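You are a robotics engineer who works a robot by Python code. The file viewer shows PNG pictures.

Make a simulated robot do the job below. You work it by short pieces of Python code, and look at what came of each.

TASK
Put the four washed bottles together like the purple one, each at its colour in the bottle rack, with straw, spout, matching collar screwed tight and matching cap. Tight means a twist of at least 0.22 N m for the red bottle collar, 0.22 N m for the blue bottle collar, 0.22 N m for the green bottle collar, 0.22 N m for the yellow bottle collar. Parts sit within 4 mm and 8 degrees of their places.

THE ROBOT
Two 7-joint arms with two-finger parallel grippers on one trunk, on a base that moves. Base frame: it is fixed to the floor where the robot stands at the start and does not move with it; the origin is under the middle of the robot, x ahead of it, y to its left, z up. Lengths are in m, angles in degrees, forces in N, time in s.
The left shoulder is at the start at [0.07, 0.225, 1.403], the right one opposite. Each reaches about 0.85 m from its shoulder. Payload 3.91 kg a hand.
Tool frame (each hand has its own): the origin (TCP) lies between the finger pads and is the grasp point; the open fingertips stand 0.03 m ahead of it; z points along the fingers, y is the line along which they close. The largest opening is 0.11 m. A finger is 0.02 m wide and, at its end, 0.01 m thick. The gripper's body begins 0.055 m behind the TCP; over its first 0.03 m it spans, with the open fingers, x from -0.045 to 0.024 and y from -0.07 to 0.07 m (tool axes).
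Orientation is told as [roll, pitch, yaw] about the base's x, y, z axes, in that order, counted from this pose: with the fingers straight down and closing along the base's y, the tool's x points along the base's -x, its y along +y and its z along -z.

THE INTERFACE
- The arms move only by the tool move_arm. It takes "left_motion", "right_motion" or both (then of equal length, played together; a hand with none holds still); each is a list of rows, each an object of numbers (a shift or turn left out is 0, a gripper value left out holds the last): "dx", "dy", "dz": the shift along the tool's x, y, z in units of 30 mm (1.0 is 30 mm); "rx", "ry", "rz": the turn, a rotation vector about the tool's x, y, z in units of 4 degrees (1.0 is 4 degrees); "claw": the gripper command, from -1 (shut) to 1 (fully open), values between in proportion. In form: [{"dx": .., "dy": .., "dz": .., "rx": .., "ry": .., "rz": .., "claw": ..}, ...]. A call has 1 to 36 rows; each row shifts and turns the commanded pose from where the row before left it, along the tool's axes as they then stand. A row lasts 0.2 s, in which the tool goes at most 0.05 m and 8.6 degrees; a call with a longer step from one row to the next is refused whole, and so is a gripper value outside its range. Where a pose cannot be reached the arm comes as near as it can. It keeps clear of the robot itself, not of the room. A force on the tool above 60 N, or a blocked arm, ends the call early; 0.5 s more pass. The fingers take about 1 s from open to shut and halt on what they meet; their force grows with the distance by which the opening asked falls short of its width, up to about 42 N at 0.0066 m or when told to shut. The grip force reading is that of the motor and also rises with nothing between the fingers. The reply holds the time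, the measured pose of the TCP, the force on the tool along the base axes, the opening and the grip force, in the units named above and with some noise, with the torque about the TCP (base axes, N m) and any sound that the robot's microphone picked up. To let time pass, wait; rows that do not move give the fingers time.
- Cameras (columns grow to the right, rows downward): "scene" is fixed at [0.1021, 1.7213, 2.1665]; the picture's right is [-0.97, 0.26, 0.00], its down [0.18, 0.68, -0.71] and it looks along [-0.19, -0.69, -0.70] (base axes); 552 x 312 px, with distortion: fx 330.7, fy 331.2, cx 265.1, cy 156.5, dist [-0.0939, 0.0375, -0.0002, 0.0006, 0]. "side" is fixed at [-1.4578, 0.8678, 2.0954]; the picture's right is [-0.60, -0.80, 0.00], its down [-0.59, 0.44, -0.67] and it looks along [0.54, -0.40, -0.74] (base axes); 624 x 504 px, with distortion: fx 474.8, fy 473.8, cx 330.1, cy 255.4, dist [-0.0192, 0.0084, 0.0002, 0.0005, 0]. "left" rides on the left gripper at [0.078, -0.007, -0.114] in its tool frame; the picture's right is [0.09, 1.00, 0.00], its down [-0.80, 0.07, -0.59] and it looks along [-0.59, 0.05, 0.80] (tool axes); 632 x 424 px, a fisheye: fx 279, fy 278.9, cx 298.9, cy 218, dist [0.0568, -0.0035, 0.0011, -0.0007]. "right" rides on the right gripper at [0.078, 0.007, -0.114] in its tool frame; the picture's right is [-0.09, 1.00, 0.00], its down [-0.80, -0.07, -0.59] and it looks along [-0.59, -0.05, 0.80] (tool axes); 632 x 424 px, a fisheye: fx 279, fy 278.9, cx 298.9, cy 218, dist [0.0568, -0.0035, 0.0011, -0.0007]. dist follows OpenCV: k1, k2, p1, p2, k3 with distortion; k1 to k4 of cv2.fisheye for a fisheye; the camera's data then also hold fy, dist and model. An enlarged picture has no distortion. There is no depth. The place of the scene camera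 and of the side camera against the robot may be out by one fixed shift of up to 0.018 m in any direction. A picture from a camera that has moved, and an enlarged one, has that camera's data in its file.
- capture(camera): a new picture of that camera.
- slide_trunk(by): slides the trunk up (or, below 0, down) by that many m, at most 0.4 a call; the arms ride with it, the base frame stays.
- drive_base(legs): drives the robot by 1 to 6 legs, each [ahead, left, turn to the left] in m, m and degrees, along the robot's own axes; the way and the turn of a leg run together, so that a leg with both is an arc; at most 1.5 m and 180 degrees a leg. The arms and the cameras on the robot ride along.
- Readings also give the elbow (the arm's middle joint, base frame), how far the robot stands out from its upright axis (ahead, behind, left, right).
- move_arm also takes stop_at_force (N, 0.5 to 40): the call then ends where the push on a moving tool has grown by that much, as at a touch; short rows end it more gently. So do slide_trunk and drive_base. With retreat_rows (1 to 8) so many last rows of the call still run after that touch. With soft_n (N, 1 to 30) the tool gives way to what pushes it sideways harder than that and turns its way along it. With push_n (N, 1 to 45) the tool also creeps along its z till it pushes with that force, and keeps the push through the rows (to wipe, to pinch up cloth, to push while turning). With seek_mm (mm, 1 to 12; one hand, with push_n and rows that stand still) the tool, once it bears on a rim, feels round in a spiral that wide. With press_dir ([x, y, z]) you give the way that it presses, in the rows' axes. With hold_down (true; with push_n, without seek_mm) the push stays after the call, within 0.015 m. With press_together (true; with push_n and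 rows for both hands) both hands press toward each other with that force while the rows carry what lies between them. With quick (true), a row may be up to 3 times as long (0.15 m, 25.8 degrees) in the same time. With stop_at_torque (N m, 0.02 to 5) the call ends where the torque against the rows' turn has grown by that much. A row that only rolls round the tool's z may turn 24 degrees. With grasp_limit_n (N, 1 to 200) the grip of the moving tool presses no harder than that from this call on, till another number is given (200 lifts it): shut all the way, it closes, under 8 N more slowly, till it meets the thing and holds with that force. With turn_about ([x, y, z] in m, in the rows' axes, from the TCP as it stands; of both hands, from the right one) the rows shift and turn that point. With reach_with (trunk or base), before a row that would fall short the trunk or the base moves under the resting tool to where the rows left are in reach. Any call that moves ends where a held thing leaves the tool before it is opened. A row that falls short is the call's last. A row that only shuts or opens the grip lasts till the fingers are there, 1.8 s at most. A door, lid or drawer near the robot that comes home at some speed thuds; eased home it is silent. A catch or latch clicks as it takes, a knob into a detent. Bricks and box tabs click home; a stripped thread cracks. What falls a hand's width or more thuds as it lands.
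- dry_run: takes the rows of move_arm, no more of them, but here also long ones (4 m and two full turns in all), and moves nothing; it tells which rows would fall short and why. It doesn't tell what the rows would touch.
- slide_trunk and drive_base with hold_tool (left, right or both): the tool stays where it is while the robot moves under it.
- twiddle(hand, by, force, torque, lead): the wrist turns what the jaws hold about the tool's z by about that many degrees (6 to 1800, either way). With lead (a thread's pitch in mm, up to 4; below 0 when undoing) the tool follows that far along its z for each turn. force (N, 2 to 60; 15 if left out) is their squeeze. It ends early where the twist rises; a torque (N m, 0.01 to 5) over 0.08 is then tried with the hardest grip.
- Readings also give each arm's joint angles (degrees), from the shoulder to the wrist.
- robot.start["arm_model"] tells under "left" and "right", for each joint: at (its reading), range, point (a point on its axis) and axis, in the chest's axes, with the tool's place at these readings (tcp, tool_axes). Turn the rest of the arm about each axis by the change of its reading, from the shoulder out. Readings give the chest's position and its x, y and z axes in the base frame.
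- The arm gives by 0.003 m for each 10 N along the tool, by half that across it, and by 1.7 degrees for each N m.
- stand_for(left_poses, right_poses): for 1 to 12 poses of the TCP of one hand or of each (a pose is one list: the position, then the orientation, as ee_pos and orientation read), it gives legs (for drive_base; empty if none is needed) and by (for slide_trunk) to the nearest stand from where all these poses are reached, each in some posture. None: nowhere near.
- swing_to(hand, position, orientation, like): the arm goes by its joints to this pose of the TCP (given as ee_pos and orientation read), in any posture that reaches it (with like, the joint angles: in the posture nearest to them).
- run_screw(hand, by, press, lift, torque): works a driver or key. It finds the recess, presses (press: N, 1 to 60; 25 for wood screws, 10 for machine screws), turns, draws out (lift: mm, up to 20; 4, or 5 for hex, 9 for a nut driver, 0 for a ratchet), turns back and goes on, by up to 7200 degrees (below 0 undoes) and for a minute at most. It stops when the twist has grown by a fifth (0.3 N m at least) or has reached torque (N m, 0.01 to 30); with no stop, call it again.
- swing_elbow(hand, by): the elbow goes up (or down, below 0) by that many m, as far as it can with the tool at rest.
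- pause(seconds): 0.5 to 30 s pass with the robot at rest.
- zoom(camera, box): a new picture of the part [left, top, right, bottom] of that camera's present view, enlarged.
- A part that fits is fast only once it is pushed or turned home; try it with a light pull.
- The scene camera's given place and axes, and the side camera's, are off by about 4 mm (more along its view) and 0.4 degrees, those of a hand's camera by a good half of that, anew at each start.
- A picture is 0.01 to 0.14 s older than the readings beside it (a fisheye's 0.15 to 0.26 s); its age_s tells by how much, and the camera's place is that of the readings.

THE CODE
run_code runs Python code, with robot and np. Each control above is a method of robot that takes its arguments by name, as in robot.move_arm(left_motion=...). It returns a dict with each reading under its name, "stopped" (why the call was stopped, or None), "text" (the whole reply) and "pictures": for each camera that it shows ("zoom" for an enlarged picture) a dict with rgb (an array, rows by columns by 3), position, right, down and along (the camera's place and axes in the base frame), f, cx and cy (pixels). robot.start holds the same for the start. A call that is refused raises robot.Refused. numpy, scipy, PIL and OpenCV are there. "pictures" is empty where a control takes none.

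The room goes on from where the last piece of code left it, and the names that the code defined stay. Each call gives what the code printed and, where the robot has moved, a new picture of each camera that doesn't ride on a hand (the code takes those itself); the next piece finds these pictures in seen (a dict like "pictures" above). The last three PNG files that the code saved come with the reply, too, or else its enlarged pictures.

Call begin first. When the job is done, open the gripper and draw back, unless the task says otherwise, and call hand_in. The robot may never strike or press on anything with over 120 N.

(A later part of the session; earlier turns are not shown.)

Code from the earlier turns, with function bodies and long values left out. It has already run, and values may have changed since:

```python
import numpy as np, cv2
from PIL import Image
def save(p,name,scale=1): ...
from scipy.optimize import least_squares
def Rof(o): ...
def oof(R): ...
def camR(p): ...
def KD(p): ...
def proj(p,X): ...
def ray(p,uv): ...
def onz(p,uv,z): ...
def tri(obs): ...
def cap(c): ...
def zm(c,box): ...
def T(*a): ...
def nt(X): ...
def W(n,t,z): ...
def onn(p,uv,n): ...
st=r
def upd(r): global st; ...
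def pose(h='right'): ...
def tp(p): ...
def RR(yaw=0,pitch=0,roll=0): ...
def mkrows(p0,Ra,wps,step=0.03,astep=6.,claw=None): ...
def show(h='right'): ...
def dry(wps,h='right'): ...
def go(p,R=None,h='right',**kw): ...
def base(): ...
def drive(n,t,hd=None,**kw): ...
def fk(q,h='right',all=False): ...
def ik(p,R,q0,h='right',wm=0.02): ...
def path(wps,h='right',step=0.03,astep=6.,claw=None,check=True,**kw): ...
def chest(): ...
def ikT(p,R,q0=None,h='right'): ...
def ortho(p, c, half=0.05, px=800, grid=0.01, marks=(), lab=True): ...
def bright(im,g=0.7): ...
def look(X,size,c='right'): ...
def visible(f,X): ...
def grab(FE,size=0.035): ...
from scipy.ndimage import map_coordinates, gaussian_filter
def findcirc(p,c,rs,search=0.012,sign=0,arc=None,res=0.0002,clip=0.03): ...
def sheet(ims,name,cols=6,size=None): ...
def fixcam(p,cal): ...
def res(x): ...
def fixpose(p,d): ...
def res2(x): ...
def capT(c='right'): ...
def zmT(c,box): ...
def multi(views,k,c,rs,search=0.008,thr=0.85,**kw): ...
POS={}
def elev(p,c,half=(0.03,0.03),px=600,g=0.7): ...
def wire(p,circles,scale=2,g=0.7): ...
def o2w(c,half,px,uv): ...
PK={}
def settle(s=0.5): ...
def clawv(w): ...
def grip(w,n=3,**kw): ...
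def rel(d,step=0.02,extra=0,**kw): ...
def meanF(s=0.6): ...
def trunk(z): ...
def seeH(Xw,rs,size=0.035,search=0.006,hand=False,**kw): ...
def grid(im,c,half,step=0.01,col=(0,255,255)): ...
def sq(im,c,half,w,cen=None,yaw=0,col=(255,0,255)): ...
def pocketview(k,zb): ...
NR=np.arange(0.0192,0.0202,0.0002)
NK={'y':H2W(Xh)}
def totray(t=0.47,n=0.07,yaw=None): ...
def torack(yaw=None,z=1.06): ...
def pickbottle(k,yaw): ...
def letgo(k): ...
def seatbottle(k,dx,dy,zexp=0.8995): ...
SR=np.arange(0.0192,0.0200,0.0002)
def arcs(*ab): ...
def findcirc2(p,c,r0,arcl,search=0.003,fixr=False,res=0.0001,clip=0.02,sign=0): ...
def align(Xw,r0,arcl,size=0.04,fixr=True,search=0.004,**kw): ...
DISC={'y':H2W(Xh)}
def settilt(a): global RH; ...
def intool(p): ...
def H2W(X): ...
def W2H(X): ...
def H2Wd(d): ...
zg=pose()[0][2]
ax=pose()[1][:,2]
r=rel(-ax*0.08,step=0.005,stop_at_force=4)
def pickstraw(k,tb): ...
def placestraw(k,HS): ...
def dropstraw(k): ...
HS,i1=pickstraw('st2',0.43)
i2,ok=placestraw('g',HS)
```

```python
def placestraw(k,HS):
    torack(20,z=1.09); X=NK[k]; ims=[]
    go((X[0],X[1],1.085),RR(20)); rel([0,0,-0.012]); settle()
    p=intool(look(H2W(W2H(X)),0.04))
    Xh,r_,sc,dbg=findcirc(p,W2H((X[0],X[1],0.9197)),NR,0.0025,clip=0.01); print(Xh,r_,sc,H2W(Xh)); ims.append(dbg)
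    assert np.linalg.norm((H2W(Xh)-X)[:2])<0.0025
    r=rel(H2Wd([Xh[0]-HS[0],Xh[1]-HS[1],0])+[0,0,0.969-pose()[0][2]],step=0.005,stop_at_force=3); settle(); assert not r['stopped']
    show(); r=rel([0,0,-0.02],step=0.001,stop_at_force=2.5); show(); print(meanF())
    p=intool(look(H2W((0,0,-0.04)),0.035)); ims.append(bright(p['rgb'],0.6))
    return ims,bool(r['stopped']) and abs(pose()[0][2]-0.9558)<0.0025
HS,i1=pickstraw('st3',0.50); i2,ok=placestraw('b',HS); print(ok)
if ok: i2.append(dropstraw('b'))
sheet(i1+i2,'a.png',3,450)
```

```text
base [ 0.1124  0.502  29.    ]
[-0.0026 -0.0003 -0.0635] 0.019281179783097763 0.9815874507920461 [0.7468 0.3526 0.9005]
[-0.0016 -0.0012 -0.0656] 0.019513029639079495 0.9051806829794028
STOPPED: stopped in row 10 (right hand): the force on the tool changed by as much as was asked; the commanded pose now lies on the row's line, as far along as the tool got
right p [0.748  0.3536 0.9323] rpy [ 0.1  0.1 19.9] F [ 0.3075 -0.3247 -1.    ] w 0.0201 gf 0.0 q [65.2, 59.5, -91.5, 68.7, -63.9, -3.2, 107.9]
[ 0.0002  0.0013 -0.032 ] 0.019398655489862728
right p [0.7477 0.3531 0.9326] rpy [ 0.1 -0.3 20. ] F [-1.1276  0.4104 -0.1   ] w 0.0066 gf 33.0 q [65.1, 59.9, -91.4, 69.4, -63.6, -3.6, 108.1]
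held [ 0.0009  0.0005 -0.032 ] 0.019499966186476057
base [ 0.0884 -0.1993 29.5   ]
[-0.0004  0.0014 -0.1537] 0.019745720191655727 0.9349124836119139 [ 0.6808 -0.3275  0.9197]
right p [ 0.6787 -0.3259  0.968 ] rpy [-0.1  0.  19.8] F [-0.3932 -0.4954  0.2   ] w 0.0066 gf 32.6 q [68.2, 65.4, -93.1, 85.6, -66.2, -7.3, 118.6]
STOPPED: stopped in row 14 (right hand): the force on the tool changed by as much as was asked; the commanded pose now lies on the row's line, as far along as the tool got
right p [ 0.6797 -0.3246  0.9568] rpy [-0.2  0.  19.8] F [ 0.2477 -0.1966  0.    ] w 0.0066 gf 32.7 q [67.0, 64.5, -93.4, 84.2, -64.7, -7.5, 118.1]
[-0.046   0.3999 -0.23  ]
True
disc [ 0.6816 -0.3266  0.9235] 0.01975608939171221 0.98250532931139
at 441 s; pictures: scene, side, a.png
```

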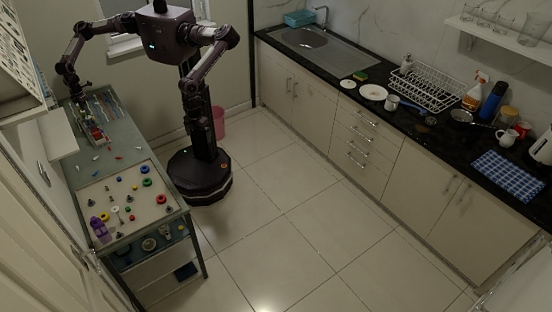

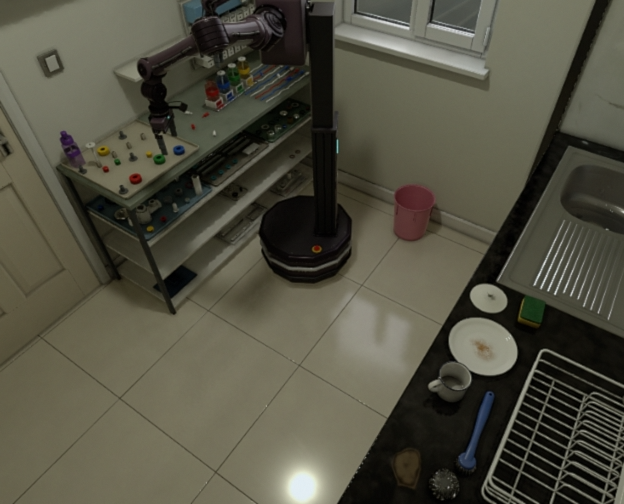

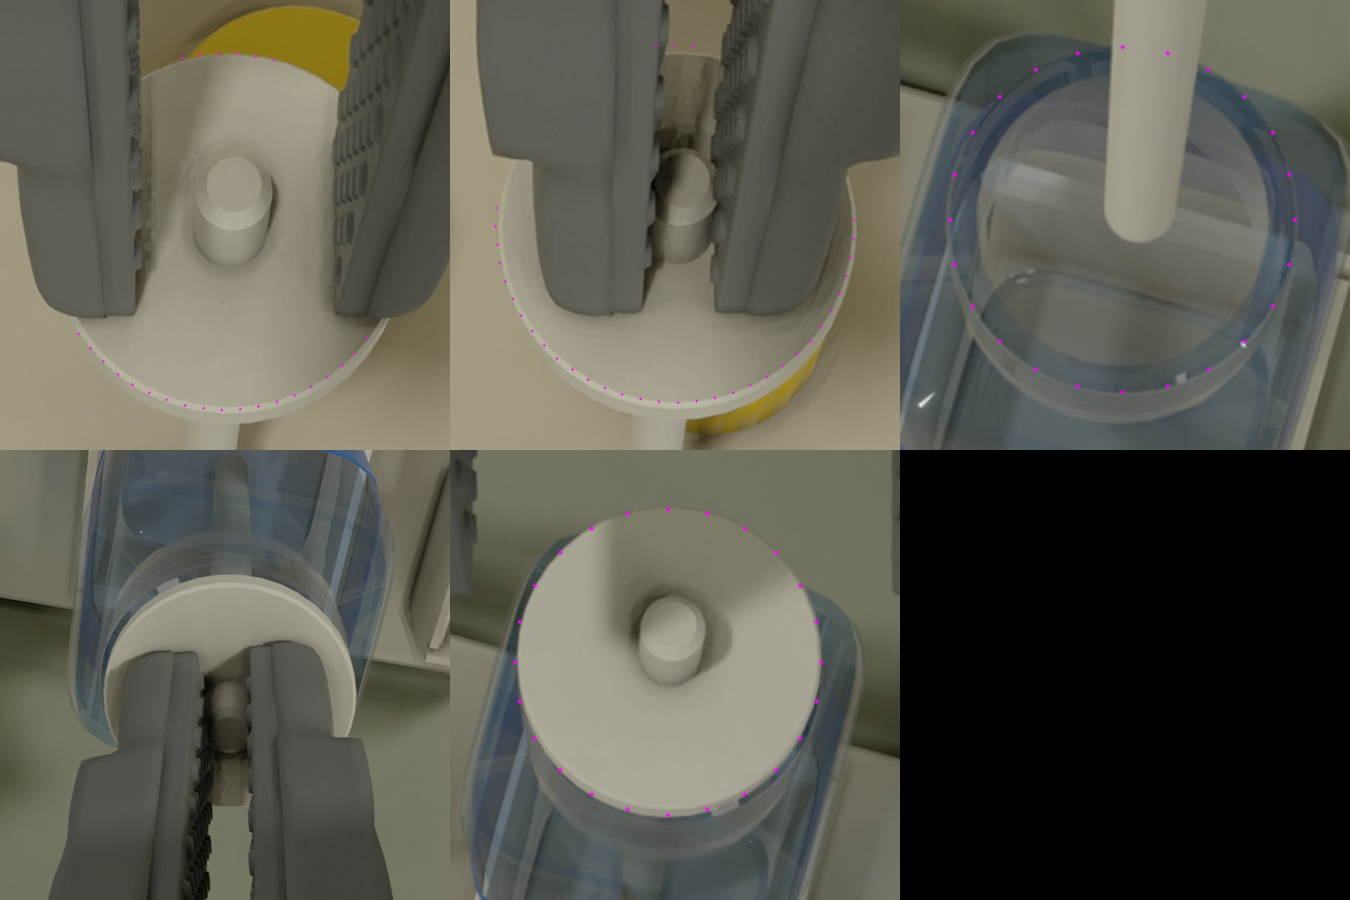

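```python
HS,i1=pickstraw('st4',0.57); i2,ok=placestraw('r',HS); print(ok)
if ok: i2.append(dropstraw('r'))
sheet(i1+i2,'a.png',3,450)
assert ok
def sideviews(zc,half=(0.03,0.03),keys='ygbr',name='b.png',px=500):
    grip(0.11,3); ims=[]
    p,R=pose(); go((p[0],p[1],max(p[2],1.03)),R)
    for k in keys:
        X=NK[k]
        path([((X[0]-0.065,X[1]-0.005,1.02),RR(0,-50)),((X[0]-0.065,X[1]-0.005,0.975),RR(0,-50))] if k==keys[0] else [((X[0]-0.065,X[1]-0.005,0.975),RR(0,-50))],astep=8); settle()
        z=look((X[0],X[1],zc),max(half)*1.2); SV[k]=z; ims.append(elev(z,(X[0],X[1],zc),half,px))
    sheet(ims,name,2); p,R=pose()
    path([((p[0]-0.01,p[1],1.03),R),((0.62,-0.35,1.05),RR(20))],astep=8)
SV={}
sideviews(0.917)
```

```text
base [ 0.1074  0.568  30.2   ]
[-0.0005 -0.0002 -0.0653] 0.01942420488454094 0.9226484761835518 [0.7467 0.4382 0.9005]
[-0.0003 -0.0005 -0.0647] 0.01946303604294603 0.8337013897791211
STOPPED: stopped in row 11 (right hand): the force on the tool changed by as much as was asked; the commanded pose now lies on the row's line, as far along as the tool got
right p [0.7479 0.4393 0.9313] rpy [ 0.   0.2 20.3] F [ 0.4868 -0.7093  0.6   ] w 0.0196 gf 0.3 q [65.3, 58.8, -89.9, 69.2, -65.7, -4.3, 109.1]
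[-0.0005  0.0016 -0.032 ] 0.019373035852133423
right p [0.7462 0.4401 0.9322] rpy [ 0.2  0.  20.3] F [ 0.6751  0.3928 -0.1   ] w 0.0066 gf 33.2 q [65.2, 59.0, -89.7, 69.6, -65.7, -4.3, 109.3]
held [ 0.0011  0.0005 -0.032 ] 0.019499964943376216
base [ 0.0922 -0.1934 29.9   ]
[-0.003  -0.0001 -0.1526] 0.01977974015265066 0.9323454642739272 [ 0.6719 -0.2379  0.9197]
right p [ 0.6698 -0.2378  0.9691] rpy [ 0.2  0.1 19.7] F [-0.6491  0.5555 -0.4   ] w 0.0065 gf 33.5 q [85.7, 53.3, -115.2, 86.6, -61.1, -0.9, 133.8]
STOPPED: stopped in row 14 (right hand): the force on the tool changed by as much as was asked; the commanded pose now lies on the row's line, as far along as the tool got
right p [ 0.6702 -0.2388  0.9571] rpy [ 0.2  0.  19.7] F [ 1.1877  0.6319 -0.4   ] w 0.0065 gf 32.9 q [87.3, 52.3, -118.9, 86.3, -58.6, 0.2, 134.8]
[0.5956 0.2621 0.43  ]
True
disc [ 0.6722 -0.2378  0.9235] 0.019989822849563025 0.9752799326075544
at 502 s; pictures: scene, side, a.png, b.png
```

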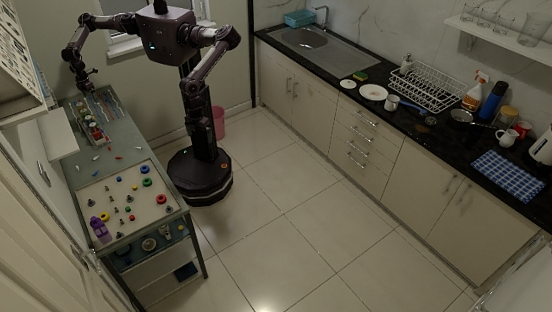

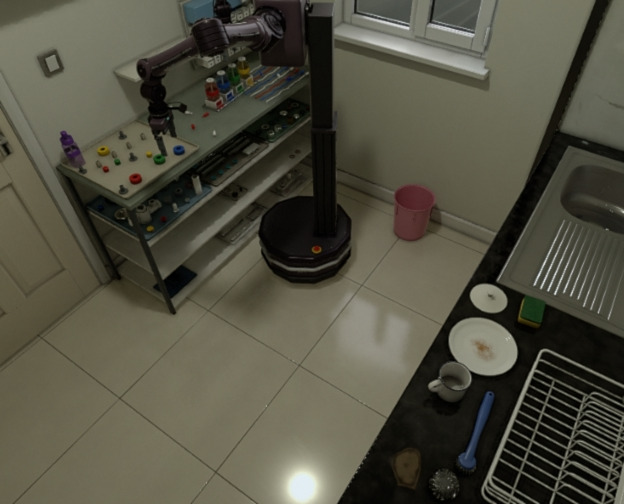

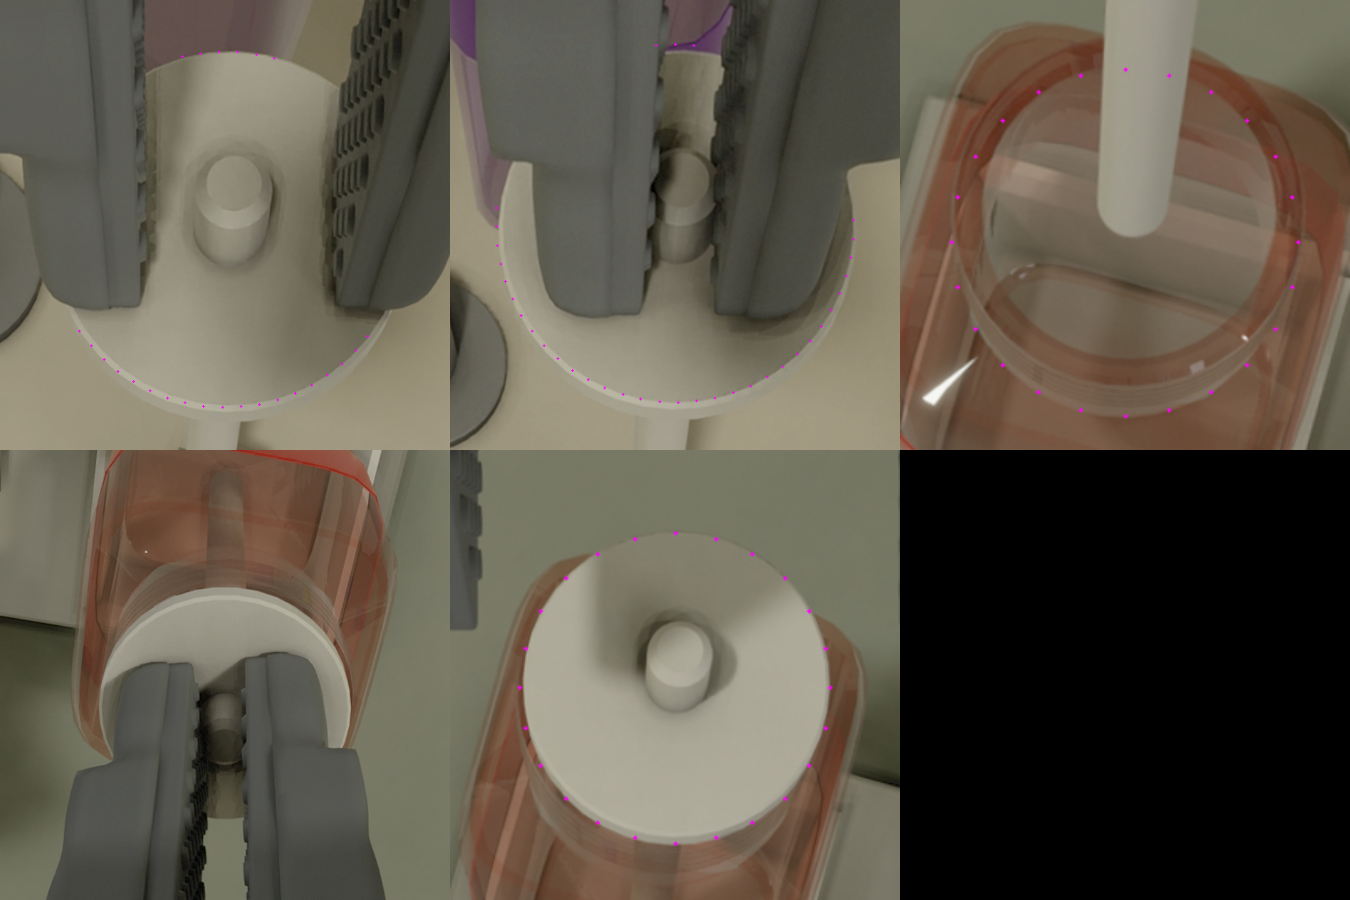

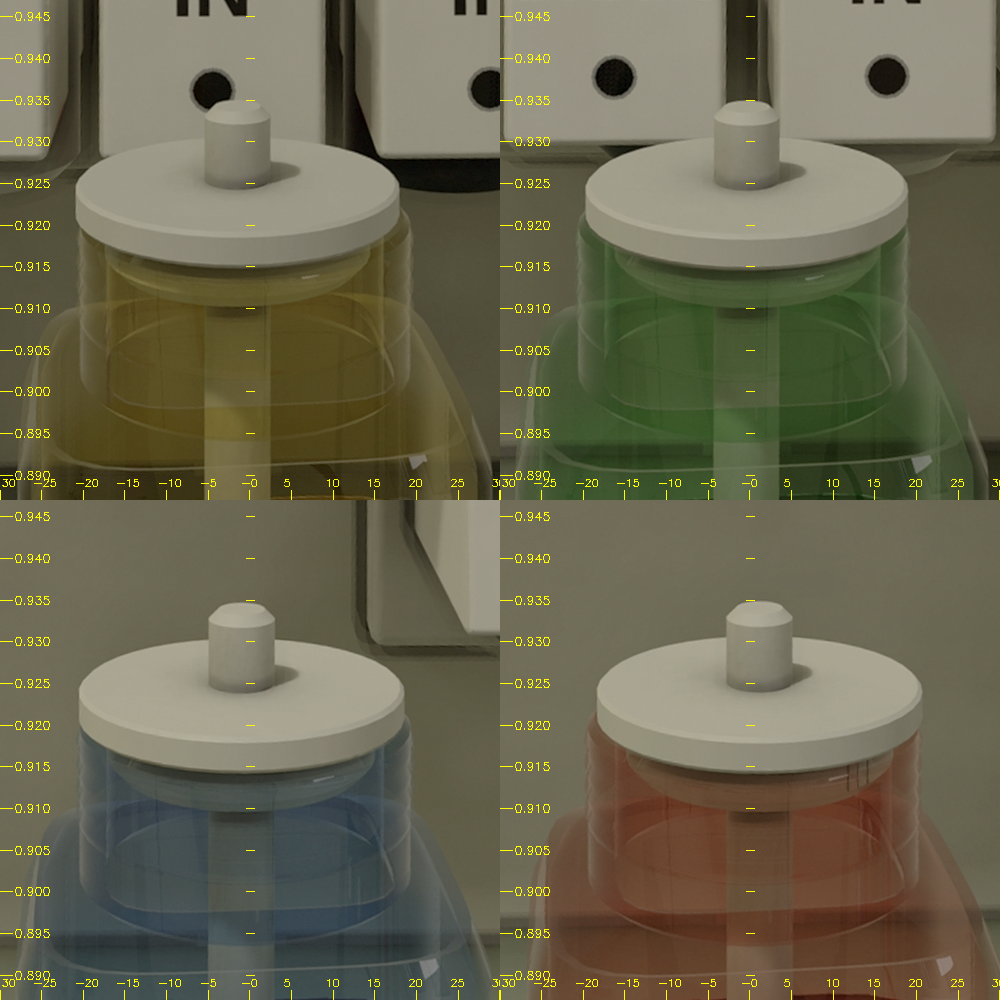

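```python
def arcfit(p,c,r0,arcl,sign,search=0.004,fixr=True,res=0.0001,chan='min'):
    half=r0+search+0.003; px=int(2*half/res); s=2*half/px
    im=ortho(p,c,half,px); a=im.astype(float)
    g={'min':lambda a:a.min(-1),'mean':lambda a:a.mean(-1),'max':lambda a:a.max(-1)}[chan](a) if isinstance(chan,str) else chan(a)
    g=gaussian_filter(np.log(g+8) if isinstance(chan,str) else g,1.3); gy,gx=np.gradient(g)
    an=np.radians(np.concatenate([np.arange(a_,b_,2.) for a_,b_ in arcl])); ca,sa=np.cos(an),np.sin(an)
    m=int(search/s); c0=px//2; acc=np.zeros((2*m+1,2*m+1))
    for a_,b_ in zip(ca,sa):
        dv=int(round(-a_*r0/s)); du=int(round(-b_*r0/s)); sl=(slice(c0+dv-m,c0+dv+m+1),slice(c0+du-m,c0+du+m+1))
        acc+=np.clip(sign*(-a_*gy[sl]-b_*gx[sl]),-0.02,0.15)
    i=np.unravel_index(acc.argmax(),acc.shape); v,u,r=c0+i[0]-m,c0+i[1]-m,r0/s
    for wd in (5,3):
        dr=np.arange(-wd,wd+.01,0.25); rr=r+dr[None,:]; V=v-ca[:,None]*rr; U=u-sa[:,None]*rr
        G=sign*(-ca[:,None]*map_coordinates(gy,[V,U],order=1)-sa[:,None]*map_coordinates(gx,[V,U],order=1))
        j=G.argmax(1); w=np.tanh(np.maximum(G.max(1),0)/0.02); ii=np.arange(len(an)); Ve,Ue=V[ii,j],U[ii,j]
        so=least_squares(lambda x:np.r_[w*(np.hypot(Ve-x[0],Ue-x[1])-x[2]),(x[2]-r0/s)*(100 if fixr else 0.01)],[v,u,r],loss='cauchy',f_scale=0.7); v,u,r=so.x
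    Xo=np.array([c[0]+half-(v+.5)*s,c[1]+half-(u+.5)*s,c[2]]); dbg=bright(im,0.6)
    for a_,b_ in zip(ca[::4],sa[::4]): cv2.circle(dbg,(int(round(u-r*b_)),int(round(v-r*a_))),1,(255,0,255),-1)
    return Xo,r*s,dbg
POS.update({'sp1':np.array([0.5198,0.4953,0.8145]),'sp3':np.array([0.6656,0.3162,0.8145]),'bcol':np.array([0.5242,0.1641,0.8052]),'gcol':np.array([0.5476,0.2629,0.8052]),'rcol':np.array([0.529,0.4173,0.8052])})
BR=[0.0044,0.0046]
def pickspout(k,yaw=20):
    X=POS[k].copy(); X[2]=0.8145; grip(0.035,2)
    path([((X[0]-0.02,X[1],0.97),RR(yaw)),((X[0],X[1],0.93),RR(yaw)),((X[0],X[1],0.865),RR(yaw))]); settle()
    Xh,r_,sc,dbg,p=seeH(X,BR,sign=1); print(Xh,r_,sc,H2W(Xh)); assert sc>0.9 and np.hypot(*Xh[:2])<0.005
    r=rel(H2Wd([Xh[0],Xh[1]-0.0002,0])+[0,0,0.8225-pose()[0][2]],step=0.005,stop_at_force=4); assert not r['stopped']; settle()
    Xh,r_,sc,dbg,p=seeH(X,BR,sign=1); print(Xh,r_,sc,H2W(Xh))
    if np.hypot(Xh[0],Xh[1]-0.0002)>0.0008: rel(H2Wd([Xh[0],Xh[1]-0.0002,0])); settle()
    grip(0,4,grasp_limit_n=15); show(); print(meanF()); zg=pose()[0][2]; assert 0.014<st['right_grip_width']<0.019
    rel([0,0,0.04]); settle()
    return zg
def heldspout(zg):
    p=intool(look(H2W((0,0,-0.022)),0.03))
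    Xb,rb,d1=arcfit(p,(0,0,0.8145-zg),0.0045,[(0,360)],1,fixr=False); 
    Xf,rf,d2=arcfit(p,(0,0,0.783-zg),0.0195,[(110,250)],1,fixr=False); Xf2,_,_=arcfit(p,(0,0,0.783-zg),0.0195,[(110,250)],1)
    print('bore',Xb,rb,'flange',Xf,rf,Xf2); return Xb,Xf2,[d1,d2,bright(p['rgb'],0.6)]
totray(0.47,0.09,yaw=20)
zg=pickspout('sp3'); Xb,Xf,ims=heldspout(zg); sheet(ims,'a.png',3,500)
```

```text
base [ 0.0857  0.4708 29.8   ]
[ 0.001   0.0005 -0.0499] 0.004534050120578168 0.9999999947411733 [0.6656 0.3154 0.8145]
[ 0.0004 -0.0003 -0.0087] 0.004574952510272633 0.9999972257835016 [0.666  0.3156 0.8145]
right p [0.6653 0.316  0.8233] rpy [-0.1  0.  19.8] F [-0.7089  0.6837  1.9   ] w 0.0158 gf 11.9 q [51.3, 56.4, -93.2, 67.0, -48.8, -5.7, 109.3]
[-0.7192  0.6555  2.31  ]
bore [-0.0001  0.0003 -0.0088] 0.004581886449332328 flange [ 0.0019  0.0001 -0.0403] 0.01959122663042461 [ 0.0018  0.0001 -0.0403]
at 523 s; pictures: scene, side, a.png
```

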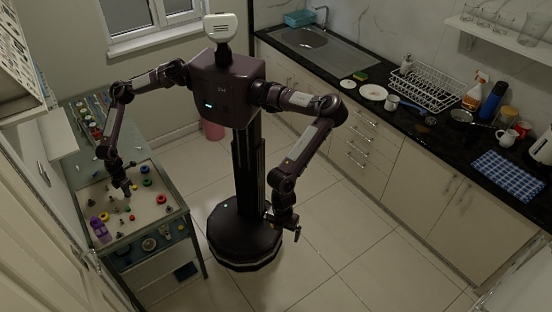

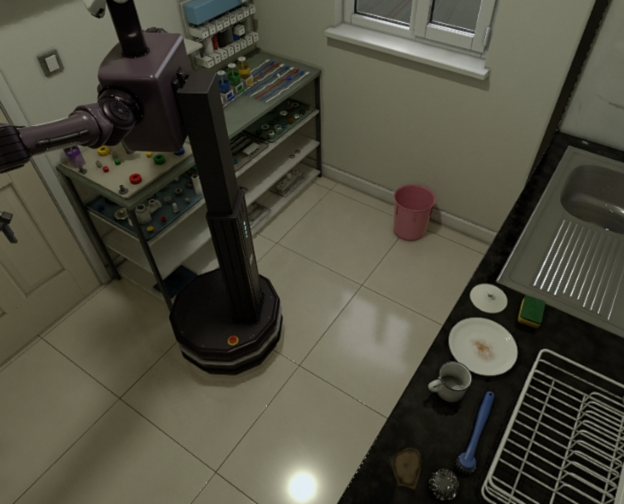

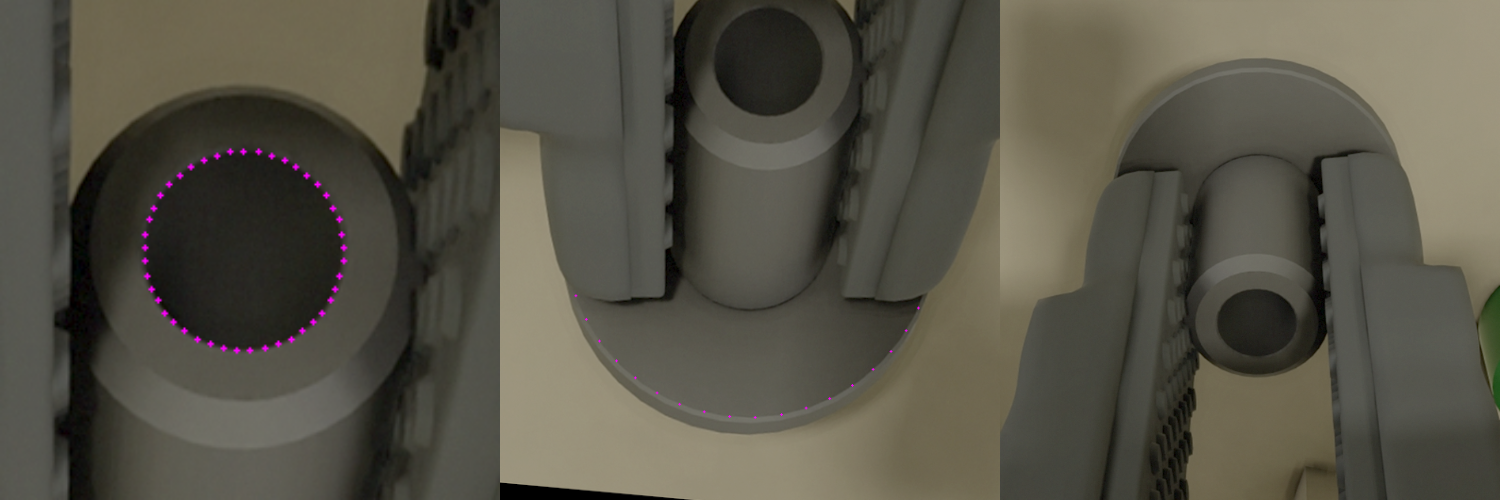

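```python
def hoverspout(k,zg,yaw=20):
    X=DISC[k].copy(); X[2]=0.925; zf=0.783-zg
    go((X[0],X[1],1.04),RR(yaw)); settle()
    p=intool(look(X,0.035)); Xh=W2H(X)
    Xn,rn,d0=arcfit(p,Xh-[0,0,0.004],0.0195,[(100,260)],-1); print('disc high',Xn,H2W(Xn))
    return Xn,d0,p
def lineup(k,zg,n=3,tol=0.0004):
    X=DISC[k].copy(); X[2]=0.921; zf=0.783-zg
    for i in range(n):
        settle(); p=intool(look(H2W((-0.008,0,zf-0.005)),0.03))
        Xf,_,d1=arcfit(p,(0,0,zf),0.0195,[(115,245)],1,search=0.0025,chan='max')
        c=W2H(X); c[:2]=0
        Xd,_,d2=arcfit(p,c,0.0195,[(120,240)],-1,search=0.003)
        e=(Xd-Xf)[:2]; print('flange',Xf,'disc',Xd,'err',e*1000)
        if np.hypot(*e)<tol or i==n-1: break
        rel(H2Wd([e[0],e[1],0]))
    return e,[d1,d2,bright(p['rgb'],0.6)]
torack(20,z=1.05)
Xn,d0,p=hoverspout('y',zg)
r=rel(H2Wd([Xn[0],Xn[1],0])+[0,0,0.925+0.009+0.006+(zg-0.783)-pose()[0][2]],step=0.005,stop_at_force=3); show()
e,ims=lineup('y',zg,1); sheet([d0,bright(p['rgb'],0.6)]+ims,'a.png',3,500)
```

```text
base [ 0.0851 -0.1966 30.    ]
disc high [-0.0004 -0.0006 -0.1177] [ 0.6941 -0.5064  0.921 ]
right p [ 0.6938 -0.504   0.9804] rpy [-0.1  0.2 19.8] F [0.5725 0.1109 1.3   ] w 0.0158 gf 12.7 q [57.1, 83.4, -82.2, 77.8, -64.9, 1.5, 94.7]
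flange [-0.0004 -0.0002 -0.0403] disc [-0.0007 -0.0011 -0.0598] err [-0.2568 -0.9232]
at 535 s; pictures: scene, side, a.png
```

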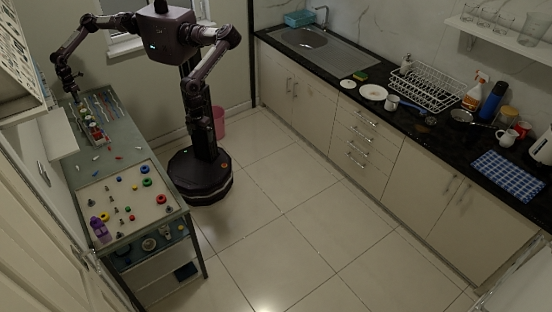

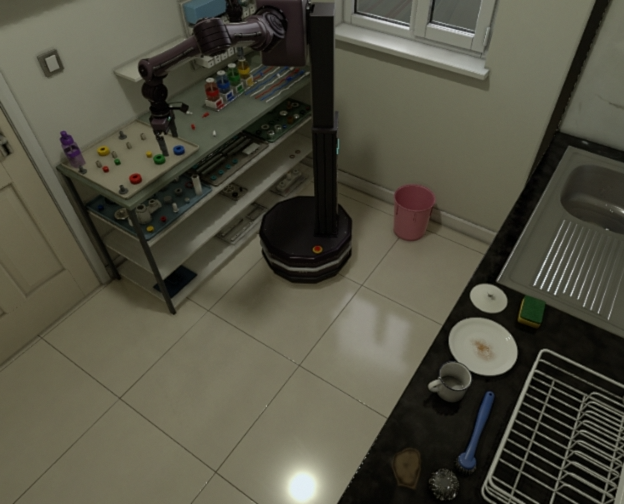

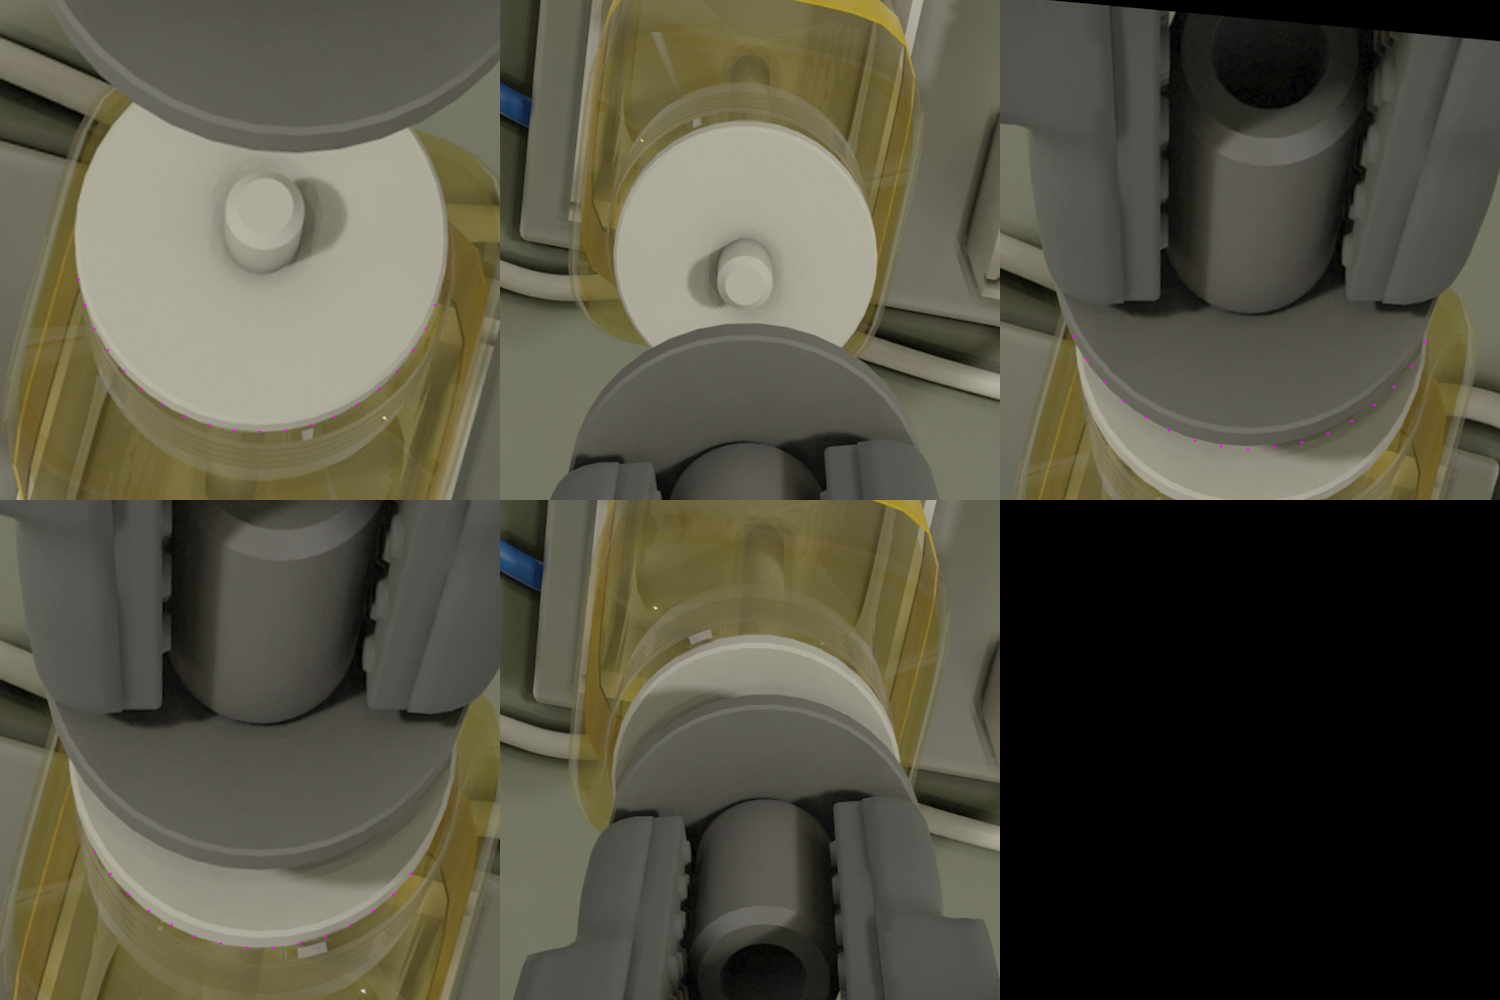

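```python
def lineup(k,zg,Xf,n=4,tol=0.0005):
    X=DISC[k].copy(); X[2]=0.921; zf=0.783-zg
    for i in range(n):
        settle(); p=intool(look(H2W((-0.008,0,zf-0.005)),0.03))
        c=W2H(X); c[:2]=0
        Xd,_,d2=arcfit(p,c,0.0195,[(120,240)],-1,search=0.0035)
        e=(Xd[:2]-np.array(Xf[:2])); print('disc',Xd,'err',e*1000)
        if np.hypot(*e)<tol or i==n-1: break
        rel(H2Wd([e[0],e[1],0]))
    return e,[d2]
def seatspout(k,zg):
    zs=0.925+(zg-0.783)
    r=rel([0,0,zs-pose()[0][2]-0.005],step=0.001,stop_at_force=3); show(); print(meanF(),'expected',zs,'gap',pose()[0][2]-zs)
    p=intool(look(H2W((0,0,-0.035)),0.035))
    return bool(r['stopped']) and abs(pose()[0][2]-zs)<0.003,bright(p['rgb'],0.6)
e,ims=lineup('y',zg,(0,0.0002)); ok,im=seatspout('y',zg); print(ok); sheet(ims+[im],'a.png',3,600)
```

```text
disc [-0.0009 -0.0011 -0.0599] err [-0.924  -1.2579]
disc [ 0.0011  0.0001 -0.0606] err [ 1.0604 -0.1222]
disc [-0.0003  0.0005 -0.0605] err [-0.3361  0.2924]
STOPPED: stopped in row 19 (right hand): the force on the tool changed by as much as was asked; the commanded pose now lies on the row's line, as far along as the tool got
right p [ 0.6959 -0.5058  0.9649] rpy [ 0.   0.1 19.8] F [ 0.2135 -0.2905 -0.7   ] w 0.0158 gf 12.6 q [55.5, 81.9, -82.7, 75.8, -62.5, 1.9, 94.2]
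[0.1256 0.082  0.23  ] expected 0.9653 gap -0.00040000000000006697
True
at 543 s; pictures: scene, side, a.png
```

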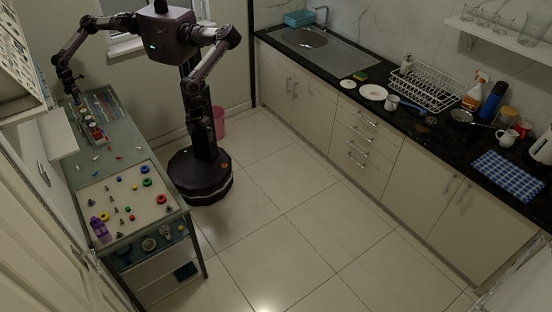

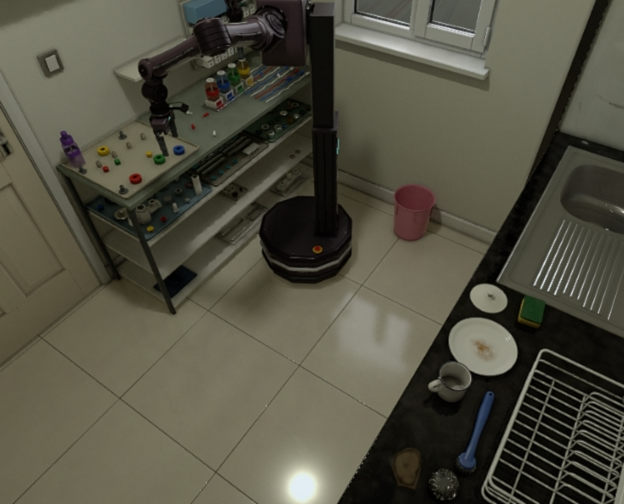

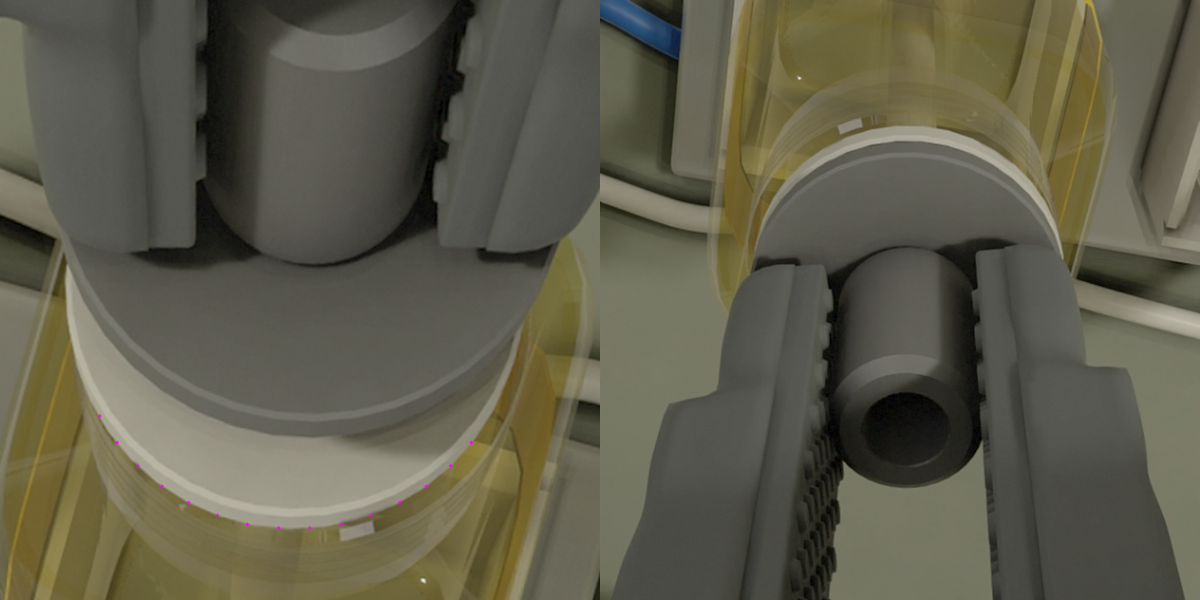

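```python
SP={}
def dropspout(k):
    grip(0.04,4); rel([0,0,0.045],step=0.01); settle(); X=DISC[k]
    Xh,r_,sc,dbg,p=seeH((X[0],X[1],0.9565),BR,sign=1); print('spout',H2W(Xh),r_,sc); SP[k]=H2W(Xh); return dbg
def heldspout(zg):
    p=intool(look(H2W((0,0,-0.022)),0.03))
    Xb,rb,d1=arcfit(p,(0,0,0.8145-zg),0.0045,[(0,360)],1,fixr=False)
    Xf,_,d2=arcfit(p,(0,0,0.783-zg),0.0195,[(125,235)],1,search=0.003,chan=lambda a:np.log(a[...,0]+8)-np.log(a[...,2]+8))
    print('bore',Xb,rb,'flange',Xf); return Xb,Xf,[d1,d2]
def placespout(k,zg,Xf):
    torack(20,z=1.05)
    Xn,d0,p=hoverspout(k,zg)
    r=rel(H2Wd([Xn[0]-Xf[0],Xn[1]-Xf[1],0])+[0,0,0.925+0.009+0.005+(zg-0.783)-pose()[0][2]],step=0.005,stop_at_force=3); assert not r['stopped']
    e,ims=lineup(k,zg,Xf); assert np.hypot(*e)<0.001
    ok,im=seatspout(k,zg); return ok,[d0]+ims+[im]
d=dropspout('y')
totray(0.60,0.0,yaw=20)
zg=pickspout('sp1'); Xb,Xf,i1=heldspout(zg); assert np.linalg.norm((Xb-Xf)[:2])<0.0015
ok,i2=placespout('g',zg,(Xf+Xb)/2); print(ok)
if ok: i2.append(dropspout('g'))
sheet([d]+i1+i2,'a.png',4,400)
```

```text
spout [ 0.6946 -0.5055  0.9565] 0.004562527677156699 0.9999996007019522
base [-0.0047  0.6039 30.2   ]
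[-0.0025 -0.0002 -0.0515] 0.004572168608864334 0.999999719021371 [0.5198 0.4965 0.8145]
[ 0.0008  0.0019 -0.0085] 0.004564431033848644 0.999985794976404 [0.5195 0.4956 0.8145]
right p [0.5192 0.4954 0.824 ] rpy [-0.1  0.  19.9] F [-1.2133 -0.4097  1.3   ] w 0.0151 gf 11.7 q [43.3, 56.5, -84.0, 78.8, -51.0, -17.0, 115.0]
[-0.2212  0.2401  1.55  ]
bore [ 0.0003  0.0003 -0.0095] 0.004685941234784504 flange [ 0.0003  0.0001 -0.041 ]
base [ 0.0886 -0.203  30.2   ]
disc high [-0.0005  0.0005 -0.1196] [ 0.6883 -0.416   0.921 ]
disc [ 0.0007  0.0002 -0.0576] err [0.3902 0.0117]
STOPPED: stopped in row 15 (right hand): the force on the tool changed by as much as was asked; the commanded pose now lies on the row's line, as far along as the tool got
right p [ 0.6863 -0.4173  0.9659] rpy [-0.1  0.1 20.2] F [0.9825 0.0681 0.2   ] w 0.0151 gf 12.5 q [50.6, 76.6, -73.3, 84.4, -67.3, -6.5, 105.4]
[-0.117  0.    -0.07 ] expected 0.966 gap -0.00019999999999997797
True
spout [ 0.6871 -0.4184  0.9565] 0.0045699220102223765 0.9999990211121383
at 590 s; pictures: scene, side, a.png
```

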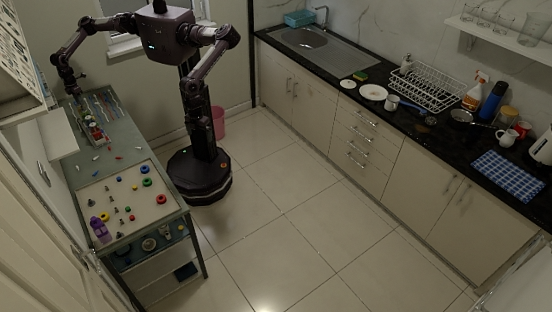

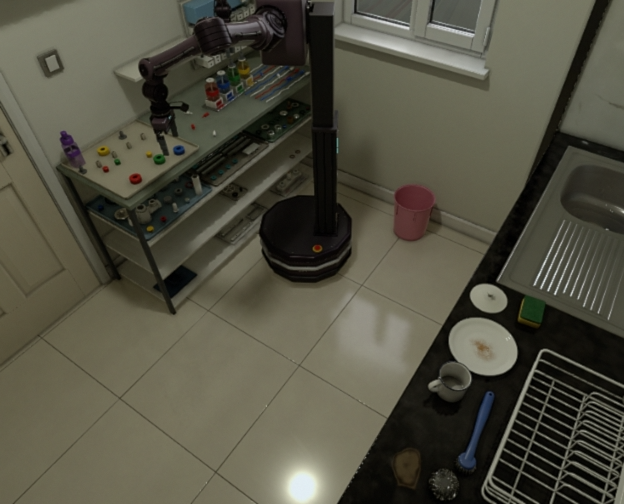

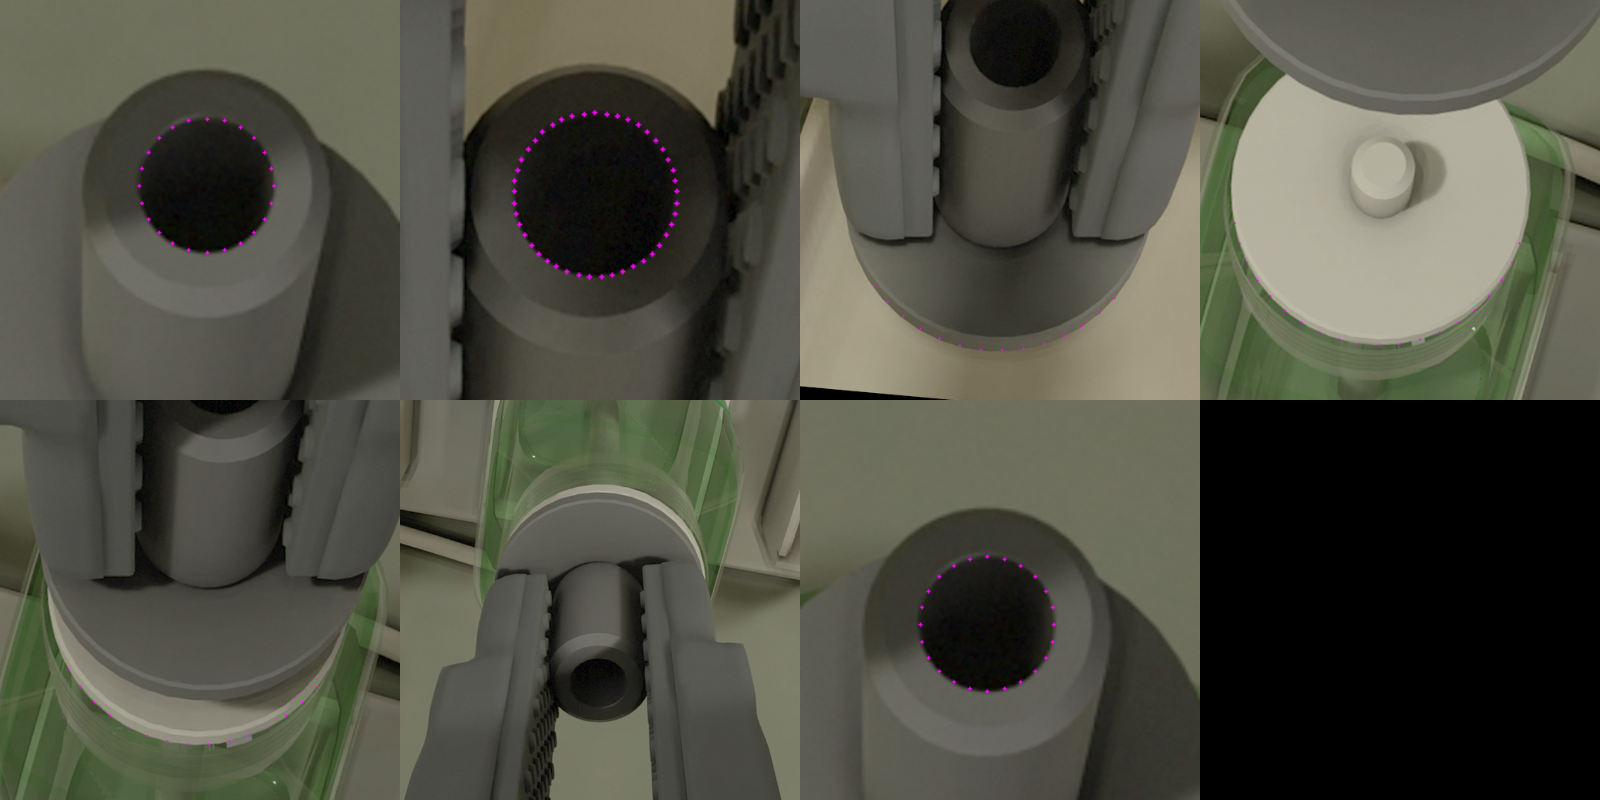

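```python
def tiltspout_hover(k,yaw=0):
    settilt(-30); X=POS[k].copy(); X[2]=0.8145; Rb=RR(yaw,-30); ax=Rb[:,2]
    G=np.array([X[0],X[1],0.8065])-0.018*ax
    print(dry([(G-0.10*ax+[0,0,0.08],Rb),(G-0.045*ax,Rb),(G,Rb)])['text'])
    grip(0.035,2)
    path([(G-0.10*ax+[0,0,0.08],Rb),(G-0.09*ax,Rb)]); r=go(G-0.045*ax,Rb,step=0.005,stop_at_force=4); settle(); show(); assert not r['stopped']
    Xh,r_,sc,dbg,p=seeH(X,BR,sign=1); print(Xh,r_,sc,H2W(Xh)); return G,X,Xh,dbg
totray(0.40,0.11,yaw=0); trunk(1.34)
G,X,Xh,dbg=tiltspout_hover('sp4')
save(capT(),'b.png',1.5); sheet([dbg],'a.png')
```

```text
base [ 0.1075  0.3995 30.7   ]
every row is in reach
right p [0.8172 0.2245 0.8614] rpy [ -0.1 -30.1   0.2] F [ 0.0256 -0.2221 -0.2   ] w 0.0362 gf 0.1 q [43.1, 68.3, -75.7, 76.5, -29.6, -24.1, 116.1]
[ 0.0311  0.0003 -0.047 ] 0.004553296183135918 0.9999998855021948 [0.8484 0.2248 0.8145]
at 606 s; pictures: scene, side, b.png, a.png
```

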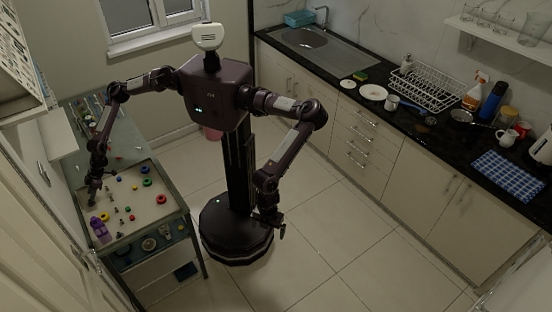

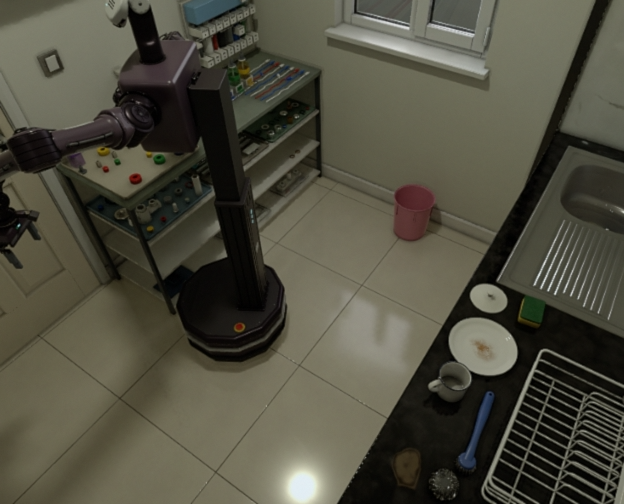

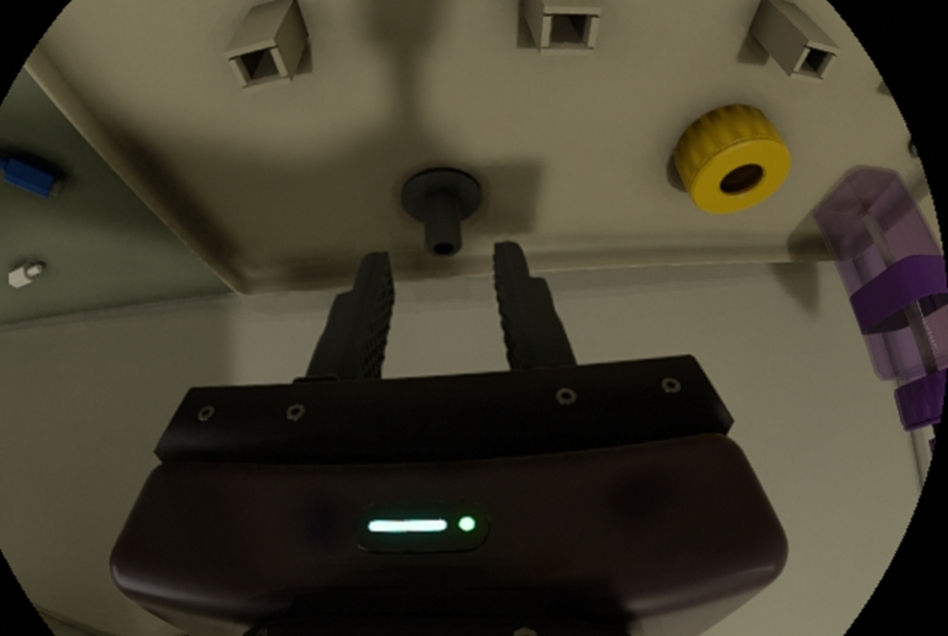

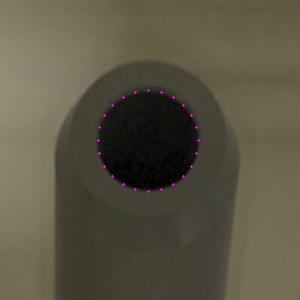

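```python
def tiltspout_move(G,X,Xh,dest,yaw=0):
    r=rel(H2Wd([Xh[0]-0.009,Xh[1]-0.0002,0])+[0,0,G[2]-pose()[0][2]],step=0.005,stop_at_force=4); assert not r['stopped']; settle()
    Xh,r_,sc,dbg,p=seeH(X,BR,sign=1); print(Xh,r_,sc)
    if abs(Xh[1]-0.0002)>0.0008: rel(H2Wd([0,Xh[1]-0.0002,0])); settle()
    grip(0,4,grasp_limit_n=15); show(); print(meanF()); zg=pose()[0][2]; assert 0.014<st['right_grip_width']<0.019
    ax=pose()[1][:,2]
    r=rel(-0.06*ax+[0,0,0.01],step=0.005,stop_at_force=5); assert not r['stopped']; settle(); im=capT()['rgb']
    Rb=RR(yaw,-30)
    path([((dest[0]-0.009,dest[1],0.885),Rb),((dest[0]-0.009,dest[1],zg+0.01),Rb)],step=0.02); settle()
    r=rel([0,0,-0.016],step=0.001,stop_at_force=2.5); show(); print(zg,meanF()); assert r['stopped'] and abs(pose()[0][2]-zg)<0.003
    grip(0.035,4); rel(-0.06*pose()[1][:,2],step=0.01); settle()
    Xh,r_,sc,dbg,p=seeH((dest[0],dest[1],0.8145),BR,sign=1); print('staged',H2W(Xh),r_,sc); Xw=H2W(Xh)
    settilt(0); return Xw,[im,dbg]
POS['sp4'],ims=tiltspout_move(G,X,Xh,(0.625,0.335))
go((0.60,0.35,0.98),RR(0,-15)); drive(0.11,0.62)
G,X,Xh,dbg=tiltspout_hover('sp2')
save(capT(),'b.png',1.5); sheet(ims+[dbg],'a.png',3)
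z=zm('scene',[60,160,180,260]); Image.fromarray(bright(z['rgb'])).resize((1104,630)).save('c.png')
```

```text
[ 0.0087  0.0005 -0.0061] 0.004558497020796553 0.9999996306463023
right p [0.8375 0.224  0.8209] rpy [ -0.3 -30.    0.3] F [-0.786   0.1796  0.    ] w 0.0159 gf 11.9 q [42.3, 60.1, -76.1, 63.2, -26.4, -20.3, 111.8]
[-0.1658 -0.2802  0.19  ]
STOPPED: stopped in row 12 (right hand): the force on the tool changed by as much as was asked; the commanded pose now lies on the row's line, as far along as the tool got
right p [0.6153 0.3343 0.8212] rpy [  0.1 -30.1   0.4] F [0.4871 0.4612 1.4   ] w 0.0159 gf 11.9 q [34.2, 64.7, -85.5, 105.1, -18.5, -54.2, 127.2]
0.8209 [-0.0658 -0.2102  1.2   ]
staged [0.6258 0.3336 0.8145] 0.00456993900301082 0.9999154477967033
base [ 0.107   0.6235 30.6   ]
every row is in reach
right p [0.7501 0.505  0.8616] rpy [ -0.1 -29.8   0. ] F [0.3503 0.0853 0.1   ] w 0.0346 gf 0.0 q [36.8, 68.6, -70.9, 91.8, -32.0, -37.3, 123.0]
[ 0.0318  0.0008 -0.047 ] 0.004520248702887984 0.9999998023002407 [0.7817 0.5057 0.8145]
at 638 s; pictures: scene, side, b.png, a.png, c.png
```

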